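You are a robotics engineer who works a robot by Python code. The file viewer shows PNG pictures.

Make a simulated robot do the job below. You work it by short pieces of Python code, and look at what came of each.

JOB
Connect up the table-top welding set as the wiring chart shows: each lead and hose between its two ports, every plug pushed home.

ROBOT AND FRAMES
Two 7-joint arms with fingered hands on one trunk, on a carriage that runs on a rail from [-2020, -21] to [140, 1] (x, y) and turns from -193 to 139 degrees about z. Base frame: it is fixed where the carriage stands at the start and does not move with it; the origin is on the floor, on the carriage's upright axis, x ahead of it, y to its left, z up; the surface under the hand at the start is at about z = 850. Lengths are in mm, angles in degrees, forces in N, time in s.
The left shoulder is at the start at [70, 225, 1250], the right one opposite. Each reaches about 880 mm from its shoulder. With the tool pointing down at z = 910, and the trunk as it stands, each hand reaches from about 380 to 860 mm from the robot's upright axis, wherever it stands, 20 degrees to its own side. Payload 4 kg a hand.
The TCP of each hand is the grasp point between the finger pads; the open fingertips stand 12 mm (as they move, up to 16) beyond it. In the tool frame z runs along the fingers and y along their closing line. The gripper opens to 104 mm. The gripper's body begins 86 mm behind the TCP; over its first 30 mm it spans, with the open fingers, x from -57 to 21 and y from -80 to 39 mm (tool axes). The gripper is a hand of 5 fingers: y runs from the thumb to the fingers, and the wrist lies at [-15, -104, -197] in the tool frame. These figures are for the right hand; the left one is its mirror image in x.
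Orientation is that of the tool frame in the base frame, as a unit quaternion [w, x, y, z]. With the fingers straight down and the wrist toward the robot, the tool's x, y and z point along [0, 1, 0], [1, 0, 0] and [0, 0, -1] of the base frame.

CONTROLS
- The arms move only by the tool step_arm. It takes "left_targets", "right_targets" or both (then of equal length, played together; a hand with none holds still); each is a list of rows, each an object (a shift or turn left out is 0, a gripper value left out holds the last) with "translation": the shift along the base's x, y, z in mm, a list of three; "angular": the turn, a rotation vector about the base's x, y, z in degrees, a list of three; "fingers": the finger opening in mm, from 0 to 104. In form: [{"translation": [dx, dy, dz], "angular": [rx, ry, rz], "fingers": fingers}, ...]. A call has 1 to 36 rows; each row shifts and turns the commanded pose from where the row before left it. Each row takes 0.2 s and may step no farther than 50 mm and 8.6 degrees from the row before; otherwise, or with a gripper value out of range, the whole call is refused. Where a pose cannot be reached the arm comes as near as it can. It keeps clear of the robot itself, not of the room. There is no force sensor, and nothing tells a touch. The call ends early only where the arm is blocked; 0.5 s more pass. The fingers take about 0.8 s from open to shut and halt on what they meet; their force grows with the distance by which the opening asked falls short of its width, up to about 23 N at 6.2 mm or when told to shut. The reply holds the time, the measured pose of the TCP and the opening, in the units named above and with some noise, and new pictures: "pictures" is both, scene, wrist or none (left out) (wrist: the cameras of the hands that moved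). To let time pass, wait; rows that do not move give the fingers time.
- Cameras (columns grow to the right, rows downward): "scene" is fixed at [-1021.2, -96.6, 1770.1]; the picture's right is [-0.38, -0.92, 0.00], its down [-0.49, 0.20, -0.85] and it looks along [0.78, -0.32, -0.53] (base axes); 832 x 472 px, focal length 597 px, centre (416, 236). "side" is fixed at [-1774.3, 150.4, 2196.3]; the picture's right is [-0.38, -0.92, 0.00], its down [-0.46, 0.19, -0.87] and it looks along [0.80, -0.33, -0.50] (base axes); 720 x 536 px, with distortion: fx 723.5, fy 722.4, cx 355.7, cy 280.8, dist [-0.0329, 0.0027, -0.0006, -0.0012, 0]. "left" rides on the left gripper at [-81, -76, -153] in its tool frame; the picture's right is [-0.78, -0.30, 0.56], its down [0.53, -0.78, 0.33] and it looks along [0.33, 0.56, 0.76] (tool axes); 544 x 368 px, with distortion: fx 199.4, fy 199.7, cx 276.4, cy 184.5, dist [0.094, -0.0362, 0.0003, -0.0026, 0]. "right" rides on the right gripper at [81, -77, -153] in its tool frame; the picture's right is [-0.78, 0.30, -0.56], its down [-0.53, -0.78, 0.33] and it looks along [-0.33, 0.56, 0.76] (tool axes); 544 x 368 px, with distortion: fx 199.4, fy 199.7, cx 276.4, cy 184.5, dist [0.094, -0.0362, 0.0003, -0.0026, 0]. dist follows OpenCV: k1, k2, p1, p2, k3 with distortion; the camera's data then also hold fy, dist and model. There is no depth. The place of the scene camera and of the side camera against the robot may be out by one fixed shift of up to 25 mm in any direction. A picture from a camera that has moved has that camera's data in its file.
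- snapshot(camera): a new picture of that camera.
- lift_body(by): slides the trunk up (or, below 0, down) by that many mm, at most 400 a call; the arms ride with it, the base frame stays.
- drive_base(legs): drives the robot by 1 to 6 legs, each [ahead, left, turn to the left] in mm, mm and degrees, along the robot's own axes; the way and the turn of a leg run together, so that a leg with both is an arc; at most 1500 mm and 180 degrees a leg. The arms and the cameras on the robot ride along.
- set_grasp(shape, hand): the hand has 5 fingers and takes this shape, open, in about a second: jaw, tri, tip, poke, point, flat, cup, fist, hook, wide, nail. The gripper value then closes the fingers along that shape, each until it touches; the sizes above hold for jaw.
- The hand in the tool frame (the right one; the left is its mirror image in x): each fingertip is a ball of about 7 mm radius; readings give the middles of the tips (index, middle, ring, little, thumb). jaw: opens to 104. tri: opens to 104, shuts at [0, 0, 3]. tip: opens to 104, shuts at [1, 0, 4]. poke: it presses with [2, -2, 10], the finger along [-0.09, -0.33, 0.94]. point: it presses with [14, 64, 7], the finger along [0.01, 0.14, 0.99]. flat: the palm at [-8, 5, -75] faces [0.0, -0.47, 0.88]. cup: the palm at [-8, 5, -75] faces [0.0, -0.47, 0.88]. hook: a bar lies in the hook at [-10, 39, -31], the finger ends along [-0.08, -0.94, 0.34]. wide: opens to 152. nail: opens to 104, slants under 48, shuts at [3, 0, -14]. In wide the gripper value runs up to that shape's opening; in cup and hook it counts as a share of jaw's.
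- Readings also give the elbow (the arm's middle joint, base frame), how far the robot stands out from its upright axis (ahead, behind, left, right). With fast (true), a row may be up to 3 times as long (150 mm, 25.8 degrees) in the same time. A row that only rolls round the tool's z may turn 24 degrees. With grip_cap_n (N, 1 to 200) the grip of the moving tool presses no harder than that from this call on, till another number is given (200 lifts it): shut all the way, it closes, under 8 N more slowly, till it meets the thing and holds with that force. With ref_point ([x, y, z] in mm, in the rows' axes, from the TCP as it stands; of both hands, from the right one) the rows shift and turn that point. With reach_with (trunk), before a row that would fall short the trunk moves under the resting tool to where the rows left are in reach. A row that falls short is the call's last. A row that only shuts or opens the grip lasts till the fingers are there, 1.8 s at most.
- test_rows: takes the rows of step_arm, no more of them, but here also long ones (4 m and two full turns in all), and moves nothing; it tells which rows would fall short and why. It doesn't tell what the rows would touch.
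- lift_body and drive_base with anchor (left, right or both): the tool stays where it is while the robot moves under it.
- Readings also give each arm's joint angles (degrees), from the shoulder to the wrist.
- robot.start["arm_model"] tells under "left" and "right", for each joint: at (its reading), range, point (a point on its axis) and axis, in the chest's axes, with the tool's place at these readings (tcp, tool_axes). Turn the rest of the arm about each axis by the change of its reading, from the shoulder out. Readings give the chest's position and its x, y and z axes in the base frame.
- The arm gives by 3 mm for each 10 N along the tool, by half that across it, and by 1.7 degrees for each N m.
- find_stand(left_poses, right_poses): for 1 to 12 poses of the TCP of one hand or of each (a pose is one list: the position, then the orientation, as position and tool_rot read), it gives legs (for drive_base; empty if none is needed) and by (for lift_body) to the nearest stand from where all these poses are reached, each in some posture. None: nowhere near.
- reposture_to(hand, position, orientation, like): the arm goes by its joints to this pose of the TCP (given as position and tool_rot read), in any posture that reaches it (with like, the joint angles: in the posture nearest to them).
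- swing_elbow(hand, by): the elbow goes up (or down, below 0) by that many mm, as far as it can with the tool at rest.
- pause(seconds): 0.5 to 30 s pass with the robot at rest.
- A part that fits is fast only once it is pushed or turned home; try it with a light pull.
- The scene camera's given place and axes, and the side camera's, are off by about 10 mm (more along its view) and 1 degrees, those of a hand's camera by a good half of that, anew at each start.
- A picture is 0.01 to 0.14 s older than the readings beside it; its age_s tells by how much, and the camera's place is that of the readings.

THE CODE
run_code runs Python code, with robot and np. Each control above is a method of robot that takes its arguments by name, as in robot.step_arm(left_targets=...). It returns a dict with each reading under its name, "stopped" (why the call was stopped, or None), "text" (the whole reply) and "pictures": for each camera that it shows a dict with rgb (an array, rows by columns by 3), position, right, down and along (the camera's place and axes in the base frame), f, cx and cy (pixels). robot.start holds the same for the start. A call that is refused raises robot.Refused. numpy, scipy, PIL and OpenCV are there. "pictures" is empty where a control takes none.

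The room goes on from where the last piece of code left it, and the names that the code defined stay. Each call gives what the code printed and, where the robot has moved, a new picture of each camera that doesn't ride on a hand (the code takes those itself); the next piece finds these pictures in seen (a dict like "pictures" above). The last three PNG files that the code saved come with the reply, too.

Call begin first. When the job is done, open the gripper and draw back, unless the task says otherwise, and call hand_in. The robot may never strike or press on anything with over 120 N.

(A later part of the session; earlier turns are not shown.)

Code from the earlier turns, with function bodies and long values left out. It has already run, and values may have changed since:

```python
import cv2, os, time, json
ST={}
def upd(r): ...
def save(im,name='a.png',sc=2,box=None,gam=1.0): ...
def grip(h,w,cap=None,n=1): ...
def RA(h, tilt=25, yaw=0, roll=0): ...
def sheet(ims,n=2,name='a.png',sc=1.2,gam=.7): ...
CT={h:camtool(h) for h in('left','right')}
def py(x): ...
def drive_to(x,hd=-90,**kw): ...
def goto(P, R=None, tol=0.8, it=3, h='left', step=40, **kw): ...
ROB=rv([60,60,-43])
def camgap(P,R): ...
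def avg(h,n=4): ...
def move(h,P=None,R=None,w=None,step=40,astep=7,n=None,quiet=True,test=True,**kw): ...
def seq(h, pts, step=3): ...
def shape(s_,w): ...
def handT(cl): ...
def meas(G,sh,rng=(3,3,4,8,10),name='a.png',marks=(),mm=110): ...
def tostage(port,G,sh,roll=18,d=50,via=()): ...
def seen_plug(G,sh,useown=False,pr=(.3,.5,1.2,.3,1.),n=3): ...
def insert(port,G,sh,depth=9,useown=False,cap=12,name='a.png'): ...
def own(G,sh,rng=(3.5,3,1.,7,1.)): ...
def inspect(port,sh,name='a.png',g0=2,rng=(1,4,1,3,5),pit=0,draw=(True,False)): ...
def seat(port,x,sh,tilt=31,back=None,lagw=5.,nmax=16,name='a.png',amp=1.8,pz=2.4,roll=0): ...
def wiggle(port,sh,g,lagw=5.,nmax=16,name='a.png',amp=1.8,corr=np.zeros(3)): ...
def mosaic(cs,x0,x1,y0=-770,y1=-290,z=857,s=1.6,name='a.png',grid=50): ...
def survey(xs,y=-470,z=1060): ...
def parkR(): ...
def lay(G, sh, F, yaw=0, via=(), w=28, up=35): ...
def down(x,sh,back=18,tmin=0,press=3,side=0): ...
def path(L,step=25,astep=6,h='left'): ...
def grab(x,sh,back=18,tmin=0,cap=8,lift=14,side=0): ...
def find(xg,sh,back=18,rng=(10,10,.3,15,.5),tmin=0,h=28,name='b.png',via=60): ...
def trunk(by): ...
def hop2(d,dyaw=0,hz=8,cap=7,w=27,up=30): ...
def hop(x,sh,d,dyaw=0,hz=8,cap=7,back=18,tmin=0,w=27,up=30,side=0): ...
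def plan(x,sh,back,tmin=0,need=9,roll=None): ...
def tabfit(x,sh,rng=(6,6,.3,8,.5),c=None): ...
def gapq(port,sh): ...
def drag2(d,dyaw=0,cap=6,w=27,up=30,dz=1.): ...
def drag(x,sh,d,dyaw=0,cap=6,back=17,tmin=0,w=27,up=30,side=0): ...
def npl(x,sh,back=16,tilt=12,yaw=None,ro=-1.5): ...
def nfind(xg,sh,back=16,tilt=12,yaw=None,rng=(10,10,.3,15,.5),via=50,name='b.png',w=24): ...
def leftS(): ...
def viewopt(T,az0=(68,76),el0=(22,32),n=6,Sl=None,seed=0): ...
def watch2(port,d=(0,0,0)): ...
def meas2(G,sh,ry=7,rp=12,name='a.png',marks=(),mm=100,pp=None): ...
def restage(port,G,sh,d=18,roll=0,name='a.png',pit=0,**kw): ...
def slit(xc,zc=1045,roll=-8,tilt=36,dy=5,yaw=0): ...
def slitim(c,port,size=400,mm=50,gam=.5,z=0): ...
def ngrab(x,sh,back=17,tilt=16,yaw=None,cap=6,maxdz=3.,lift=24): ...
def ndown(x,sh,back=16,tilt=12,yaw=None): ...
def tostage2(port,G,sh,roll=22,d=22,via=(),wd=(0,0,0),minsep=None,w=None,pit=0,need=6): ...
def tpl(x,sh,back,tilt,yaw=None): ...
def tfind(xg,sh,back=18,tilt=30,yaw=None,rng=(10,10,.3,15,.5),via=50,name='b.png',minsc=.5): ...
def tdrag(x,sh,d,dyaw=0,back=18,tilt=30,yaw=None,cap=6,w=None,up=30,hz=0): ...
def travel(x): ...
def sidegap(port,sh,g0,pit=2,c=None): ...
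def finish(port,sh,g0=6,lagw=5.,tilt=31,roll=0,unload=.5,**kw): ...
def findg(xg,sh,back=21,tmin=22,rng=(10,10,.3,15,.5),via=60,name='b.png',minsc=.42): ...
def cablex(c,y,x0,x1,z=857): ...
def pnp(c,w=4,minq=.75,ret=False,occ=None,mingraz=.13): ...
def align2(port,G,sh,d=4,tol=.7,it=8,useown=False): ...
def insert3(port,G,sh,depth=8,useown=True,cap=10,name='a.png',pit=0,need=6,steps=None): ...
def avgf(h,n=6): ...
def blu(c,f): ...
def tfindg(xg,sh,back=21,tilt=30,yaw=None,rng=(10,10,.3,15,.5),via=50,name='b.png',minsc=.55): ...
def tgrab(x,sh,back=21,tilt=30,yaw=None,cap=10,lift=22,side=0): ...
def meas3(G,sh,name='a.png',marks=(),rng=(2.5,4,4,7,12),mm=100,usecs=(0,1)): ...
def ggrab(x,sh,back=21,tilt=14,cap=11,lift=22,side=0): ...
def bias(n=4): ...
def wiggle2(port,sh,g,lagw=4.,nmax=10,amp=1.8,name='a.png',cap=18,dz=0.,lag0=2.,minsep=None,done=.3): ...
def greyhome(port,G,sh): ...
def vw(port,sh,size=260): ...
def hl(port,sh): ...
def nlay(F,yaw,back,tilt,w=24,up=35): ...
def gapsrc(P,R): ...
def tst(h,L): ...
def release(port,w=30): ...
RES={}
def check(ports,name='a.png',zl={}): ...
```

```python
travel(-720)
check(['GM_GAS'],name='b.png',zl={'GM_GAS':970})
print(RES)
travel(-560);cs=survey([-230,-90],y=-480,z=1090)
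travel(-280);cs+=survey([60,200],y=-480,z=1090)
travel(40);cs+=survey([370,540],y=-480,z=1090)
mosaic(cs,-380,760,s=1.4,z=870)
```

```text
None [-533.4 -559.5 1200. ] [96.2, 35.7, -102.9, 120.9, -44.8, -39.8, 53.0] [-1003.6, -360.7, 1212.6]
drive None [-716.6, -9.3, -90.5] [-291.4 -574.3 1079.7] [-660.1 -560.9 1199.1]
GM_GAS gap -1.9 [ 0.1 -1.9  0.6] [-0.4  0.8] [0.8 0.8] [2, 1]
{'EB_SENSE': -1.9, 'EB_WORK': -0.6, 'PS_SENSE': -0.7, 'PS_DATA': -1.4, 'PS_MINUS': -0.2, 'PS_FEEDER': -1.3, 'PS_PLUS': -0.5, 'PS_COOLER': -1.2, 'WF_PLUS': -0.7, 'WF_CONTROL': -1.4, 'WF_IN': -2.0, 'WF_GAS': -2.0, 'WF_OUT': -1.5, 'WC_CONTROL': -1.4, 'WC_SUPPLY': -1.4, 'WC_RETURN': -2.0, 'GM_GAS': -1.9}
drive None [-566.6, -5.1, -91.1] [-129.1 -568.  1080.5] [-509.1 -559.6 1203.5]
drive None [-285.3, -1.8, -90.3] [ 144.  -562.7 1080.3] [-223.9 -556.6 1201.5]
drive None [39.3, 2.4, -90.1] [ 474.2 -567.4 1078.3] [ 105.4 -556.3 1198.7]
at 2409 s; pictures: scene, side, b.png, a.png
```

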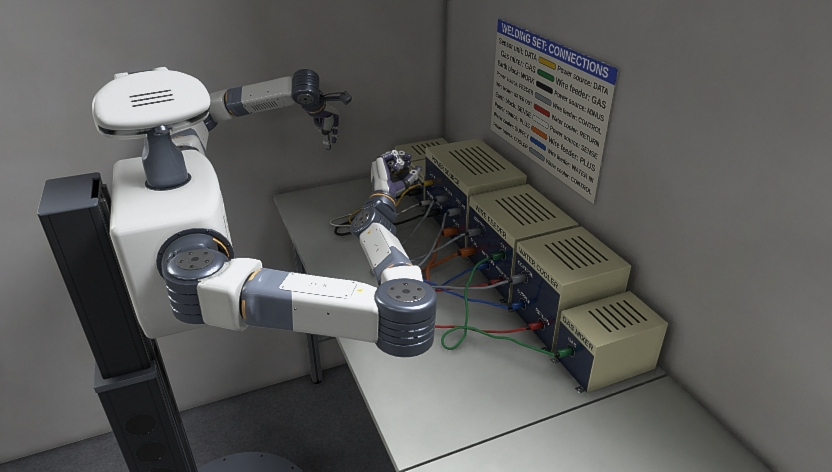

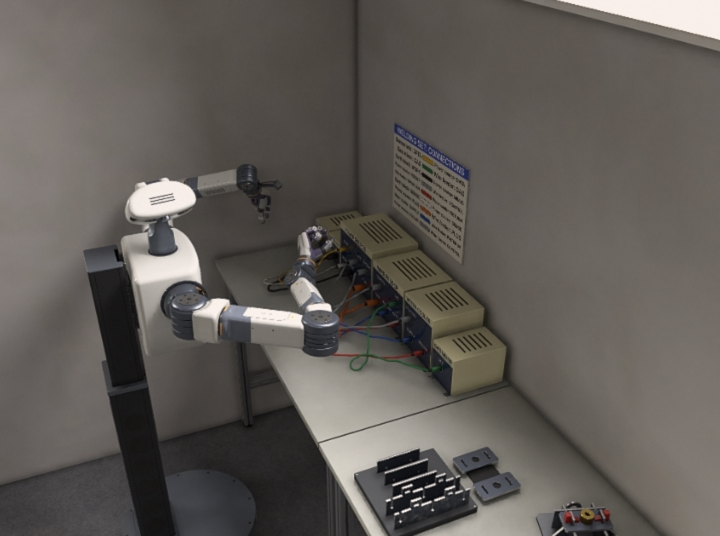

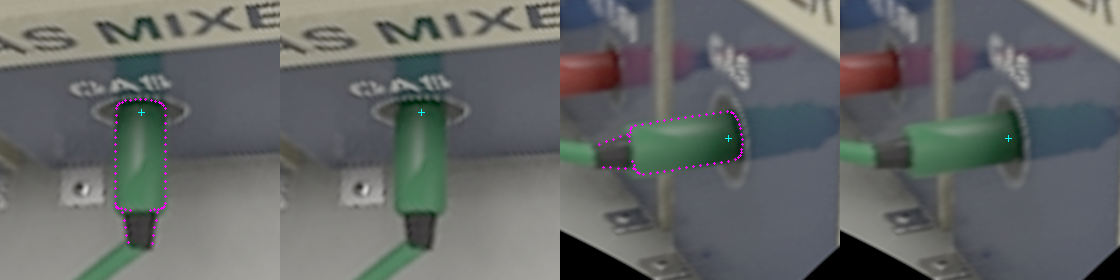

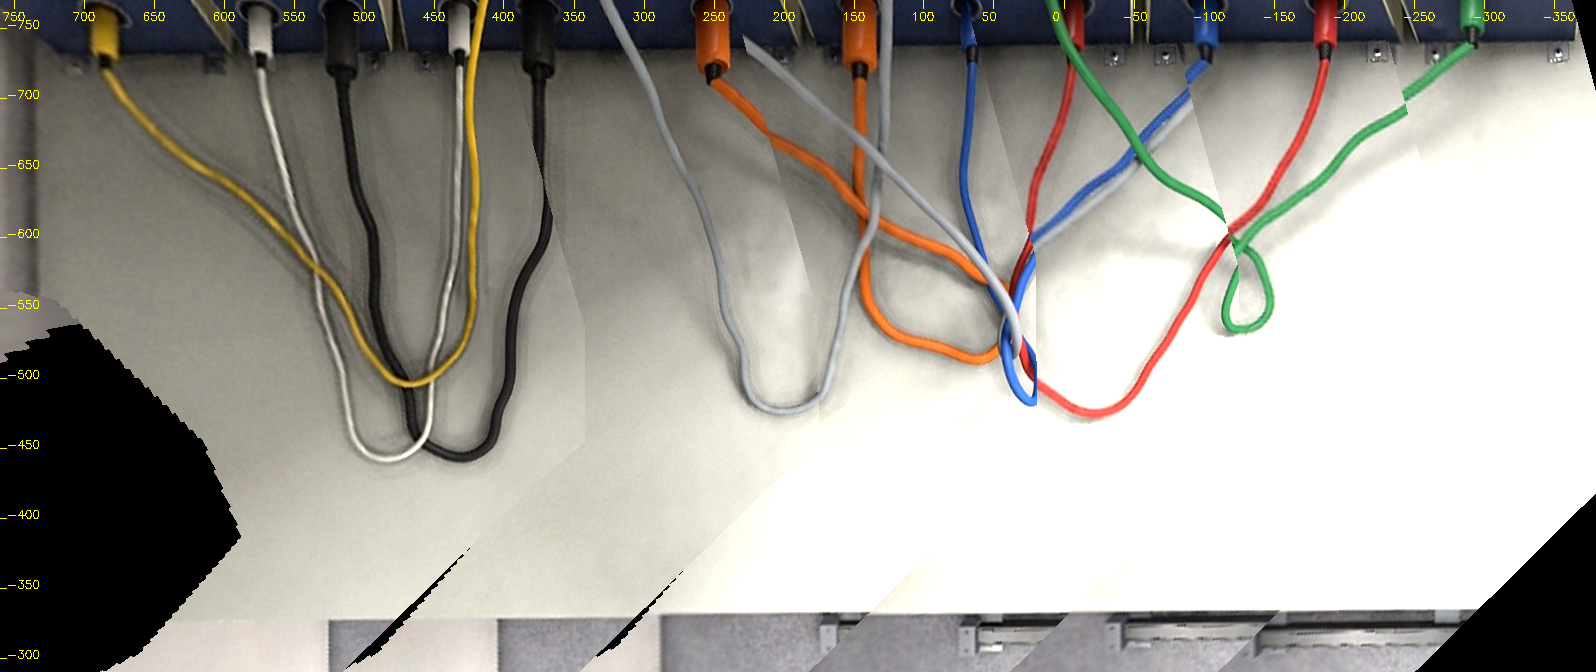

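```python
drive_to(110)
R=RA('left',19,0,-6);C=np.array([522,py(522)+4,1098]);P=C-R@CT['left'][0];print(P,camgap(P,R),P[1]-py(P[0]))
assert camgap(P,R)>10 and P[2]>922 and P[1]-py(P[0])>24
move('left',P+[0,45,90],R,step=25);move('left',P+[0,20,20],R,step=15);goto(P,R,step=10,it=2)
c=pnp(avg('left',12));print(c['position'],c['position'][1]-py(c['position'][0]))
sheet([slitim(c,p,size=450,mm=60,gam=.5) for p in('SU_DATA','EB_SENSE','EB_WORK')],3,'a.png',1,gam=1)
move('left',P+[0,60,100],R,step=20)
sc=robot.snapshot(camera='scene')['pictures']['scene']['rgb']
src=np.float32([[498,19],[618,66],[595,204],[490,131]]);dst=np.float32([[0,0],[900,0],[900,700],[0,700]])
acc=np.mean([robot.snapshot(camera='scene')['pictures']['scene']['rgb'] for _ in range(5)],0).astype(np.uint8)
save(cv2.warpPerspective(acc,cv2.getPerspectiveTransform(src,dst),(900,700),flags=cv2.INTER_CUBIC),'b.png',1)
```

```text
drive None [110.4, 1.6, -90.3] [ 607.7 -478.4 1092. ] [ 171.7 -555.3 1200. ]
[ 617.1 -709.8  942.6] 49.093308711417265 33.5146922631792
[ 520.8 -740.7 1099.2] 3.651151943848845
at 2418 s; pictures: scene, side, a.png, b.png
```

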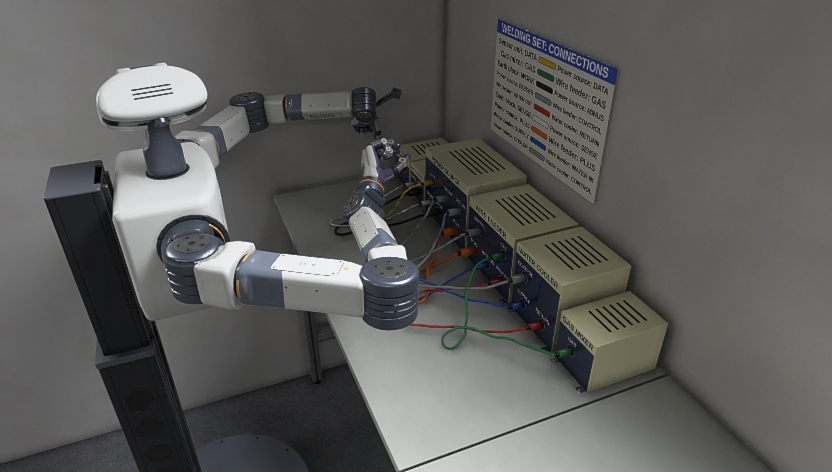

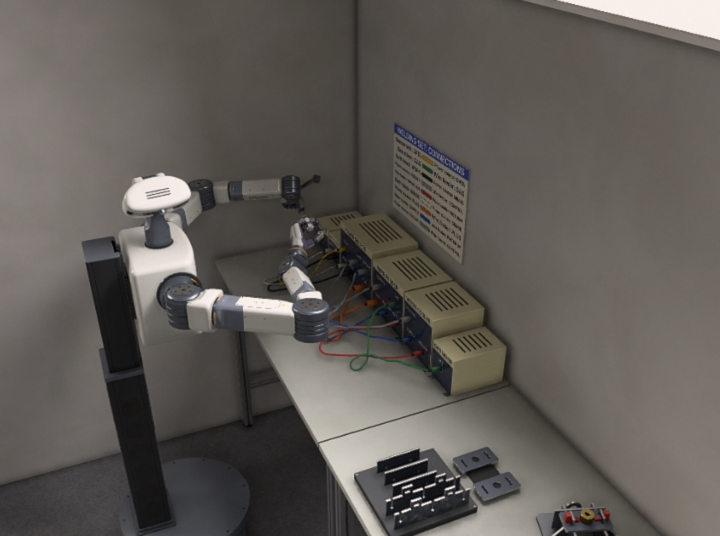

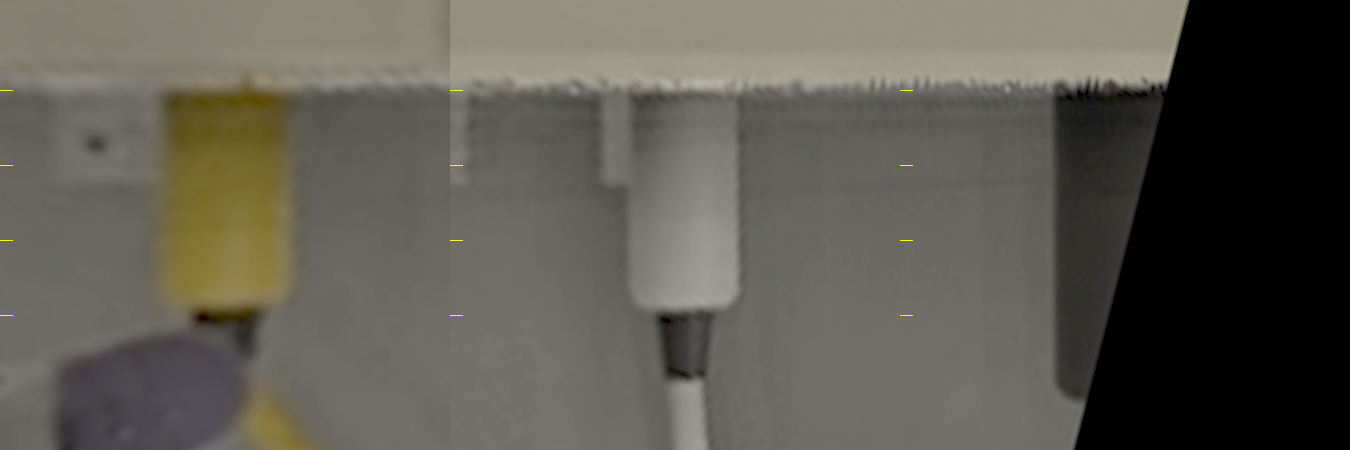

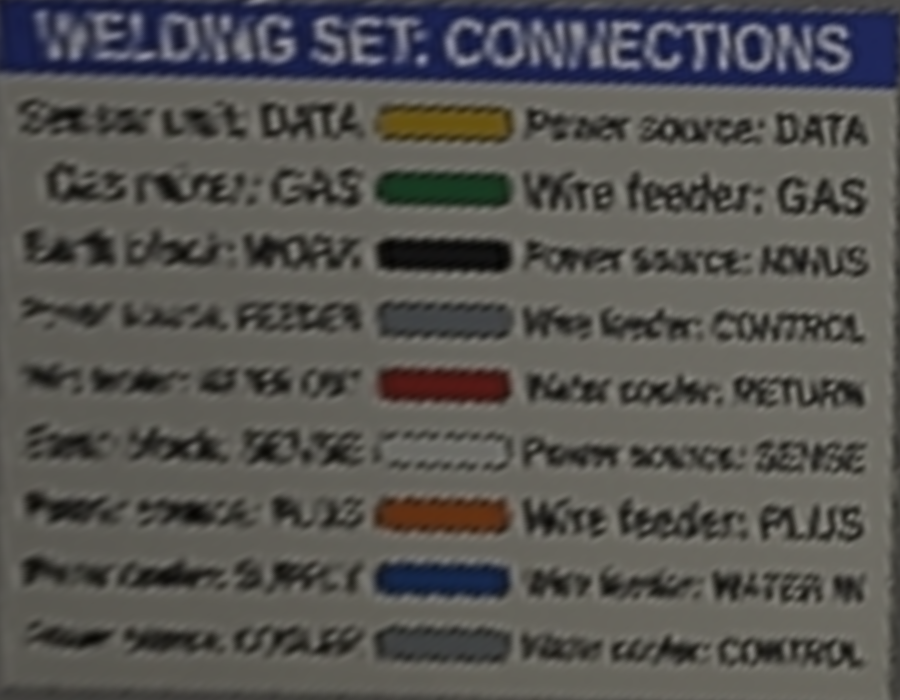

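```python
def edge(xc,zt,ports,roll=4,dy=6):
    R=RA('left',19,0,roll);o=R@CT['left'][0];C=np.array([xc,py(xc)+dy,zt+o[2]]);P=C-o;print(P,round(camgap(P,R),1),round(P[1]-py(P[0]),1))
    assert camgap(P,R)>12 and P[1]-py(P[0])>24
    move('left',[P[0],P[1]+55,max(P[2]+40,1040)],R,step=25);move('left',P+[0,15,15],R,step=15);goto(P,R,step=10,it=2)
    c=pnp(avg('left',12));move('left',[P[0],P[1]+55,max(P[2]+40,1040)],R,step=20)
    return [slitim(c,p,size=390,mm=60,gam=.5) for p in ports]
t=edge(516,935,['EB_WORK'])
travel(-10);t+=edge(362,1008,['PS_MINUS'])
travel(-170);t+=edge(252,1008,['PS_PLUS'])+edge(142,1008,['WF_PLUS'])
sheet(t,4,'a.png',1,gam=1)
```

```text
[ 582.6 -707.9  935. ] 44.2 35.8
drive None [-11.4, 1.8, -90.0] [ 423.6 -567.7 1081. ] [  53.4 -560.8 1199.7]
[ 428.6 -709.5 1008. ] 39.3 35.8
drive None [-169.0, -3.1, -90.2] [ 256.6 -574.  1076.5] [-110.  -561.9 1199.3]
[ 318.6 -710.6 1008. ] 39.3 35.8
[ 208.6 -711.8 1008. ] 39.3 35.8
at 2450 s; pictures: scene, side, a.png
```

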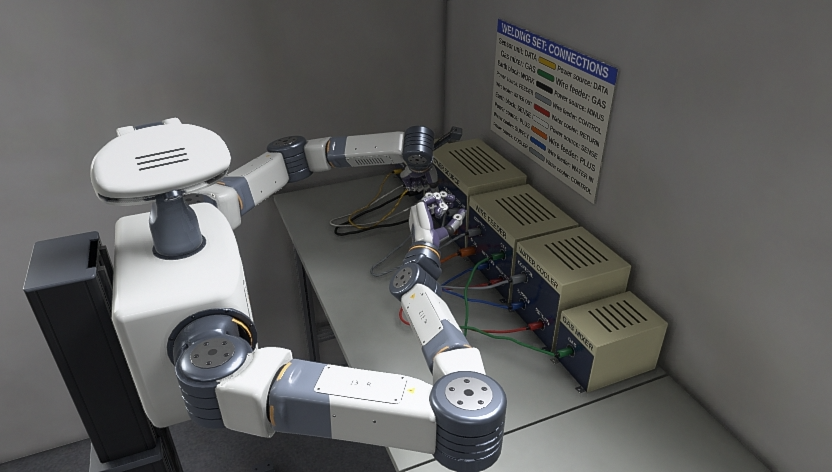

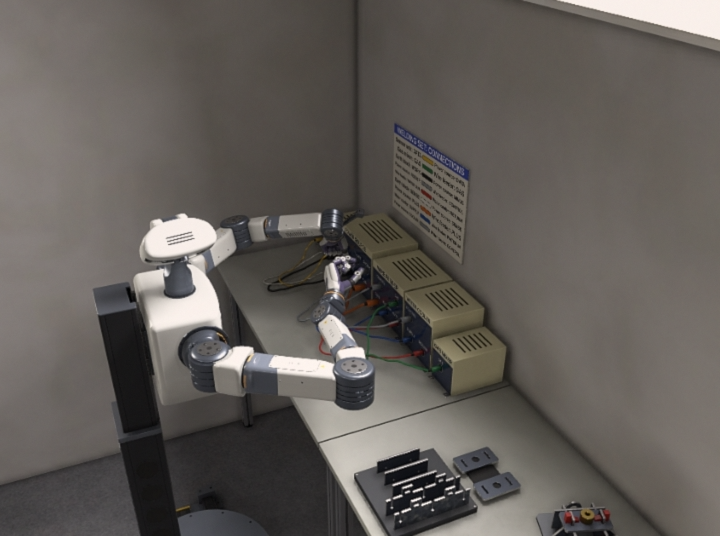

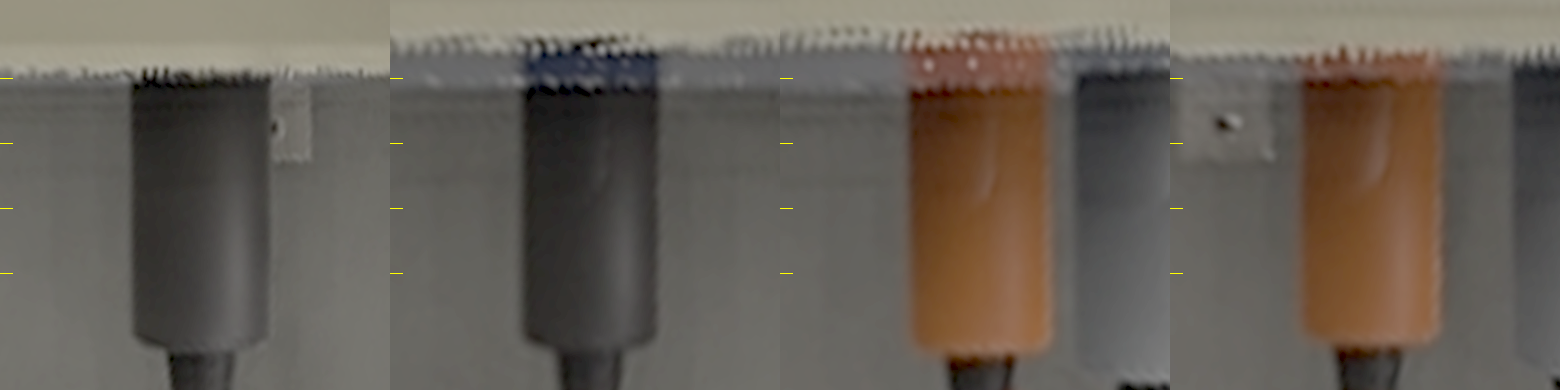

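```python
x0=ST['robot x, y, heading'][0]
move('left',[x0+430,-470,1130],RA('left',10,-20),step=25)
grip('left',90,cap=200)
try: move('right',[x0+20,-480,1230],ROB,step=25)
except Exception as e: print(e)
grip('right',90,cap=200)
r=upd(robot.pause(seconds=3))
print(ST['left_position'],ST['right_position'],ST['left_width'],ST['right_width'],ST['left_elbow'],ST['right_elbow'])
save(avg('left',3)['rgb'],'a.png',2)
```

```text
[260.6, -467.3, 1130.8] [-150.6, -480.7, 1227.9] 91.6 89.7 [380.2, -166.5, 1204.0] [-628.4, -317.5, 1213.4]
at 2459 s; pictures: scene, side, a.png
```

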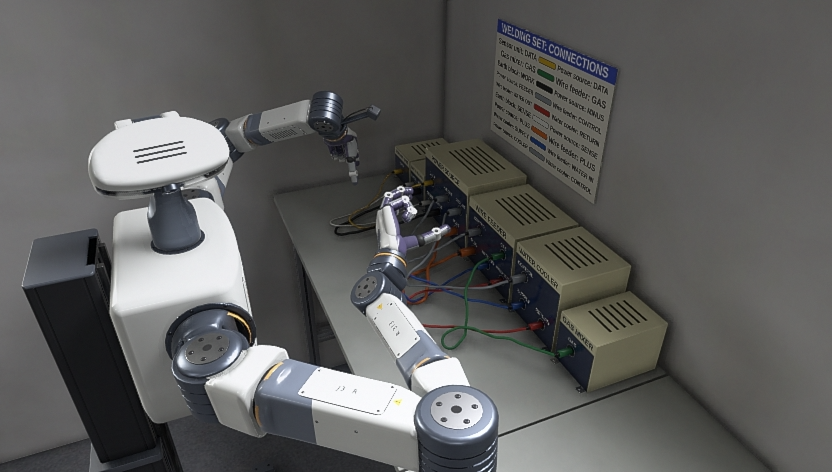

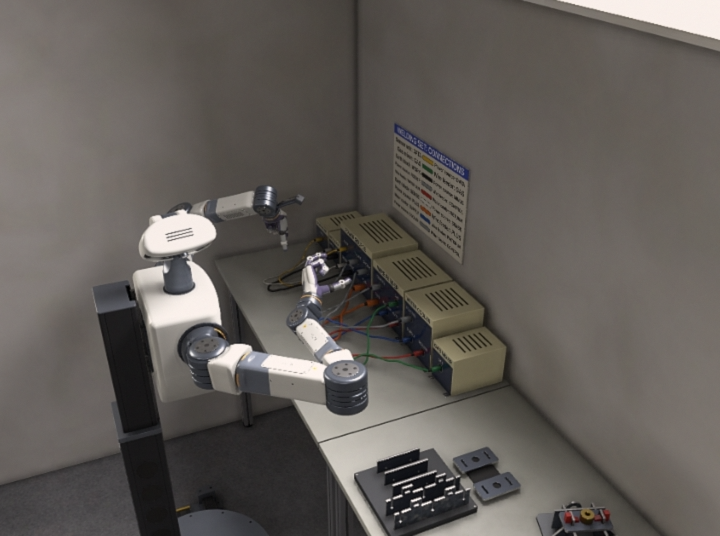

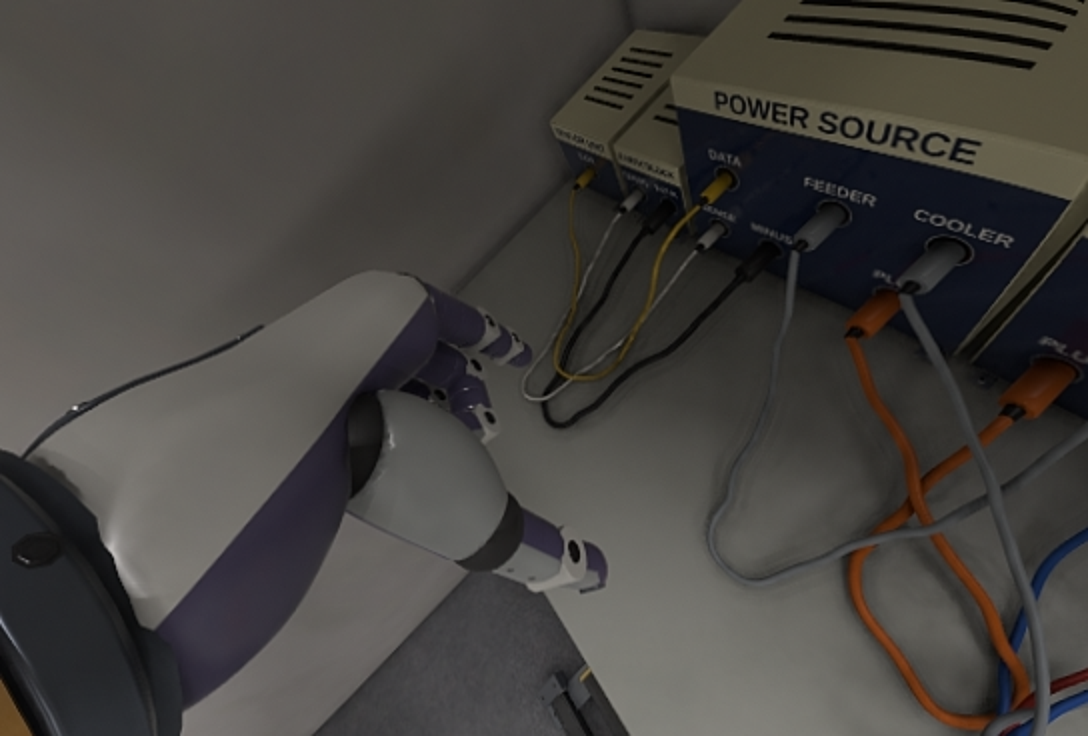

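Request:
hand_in()

```text
Handed in.
```

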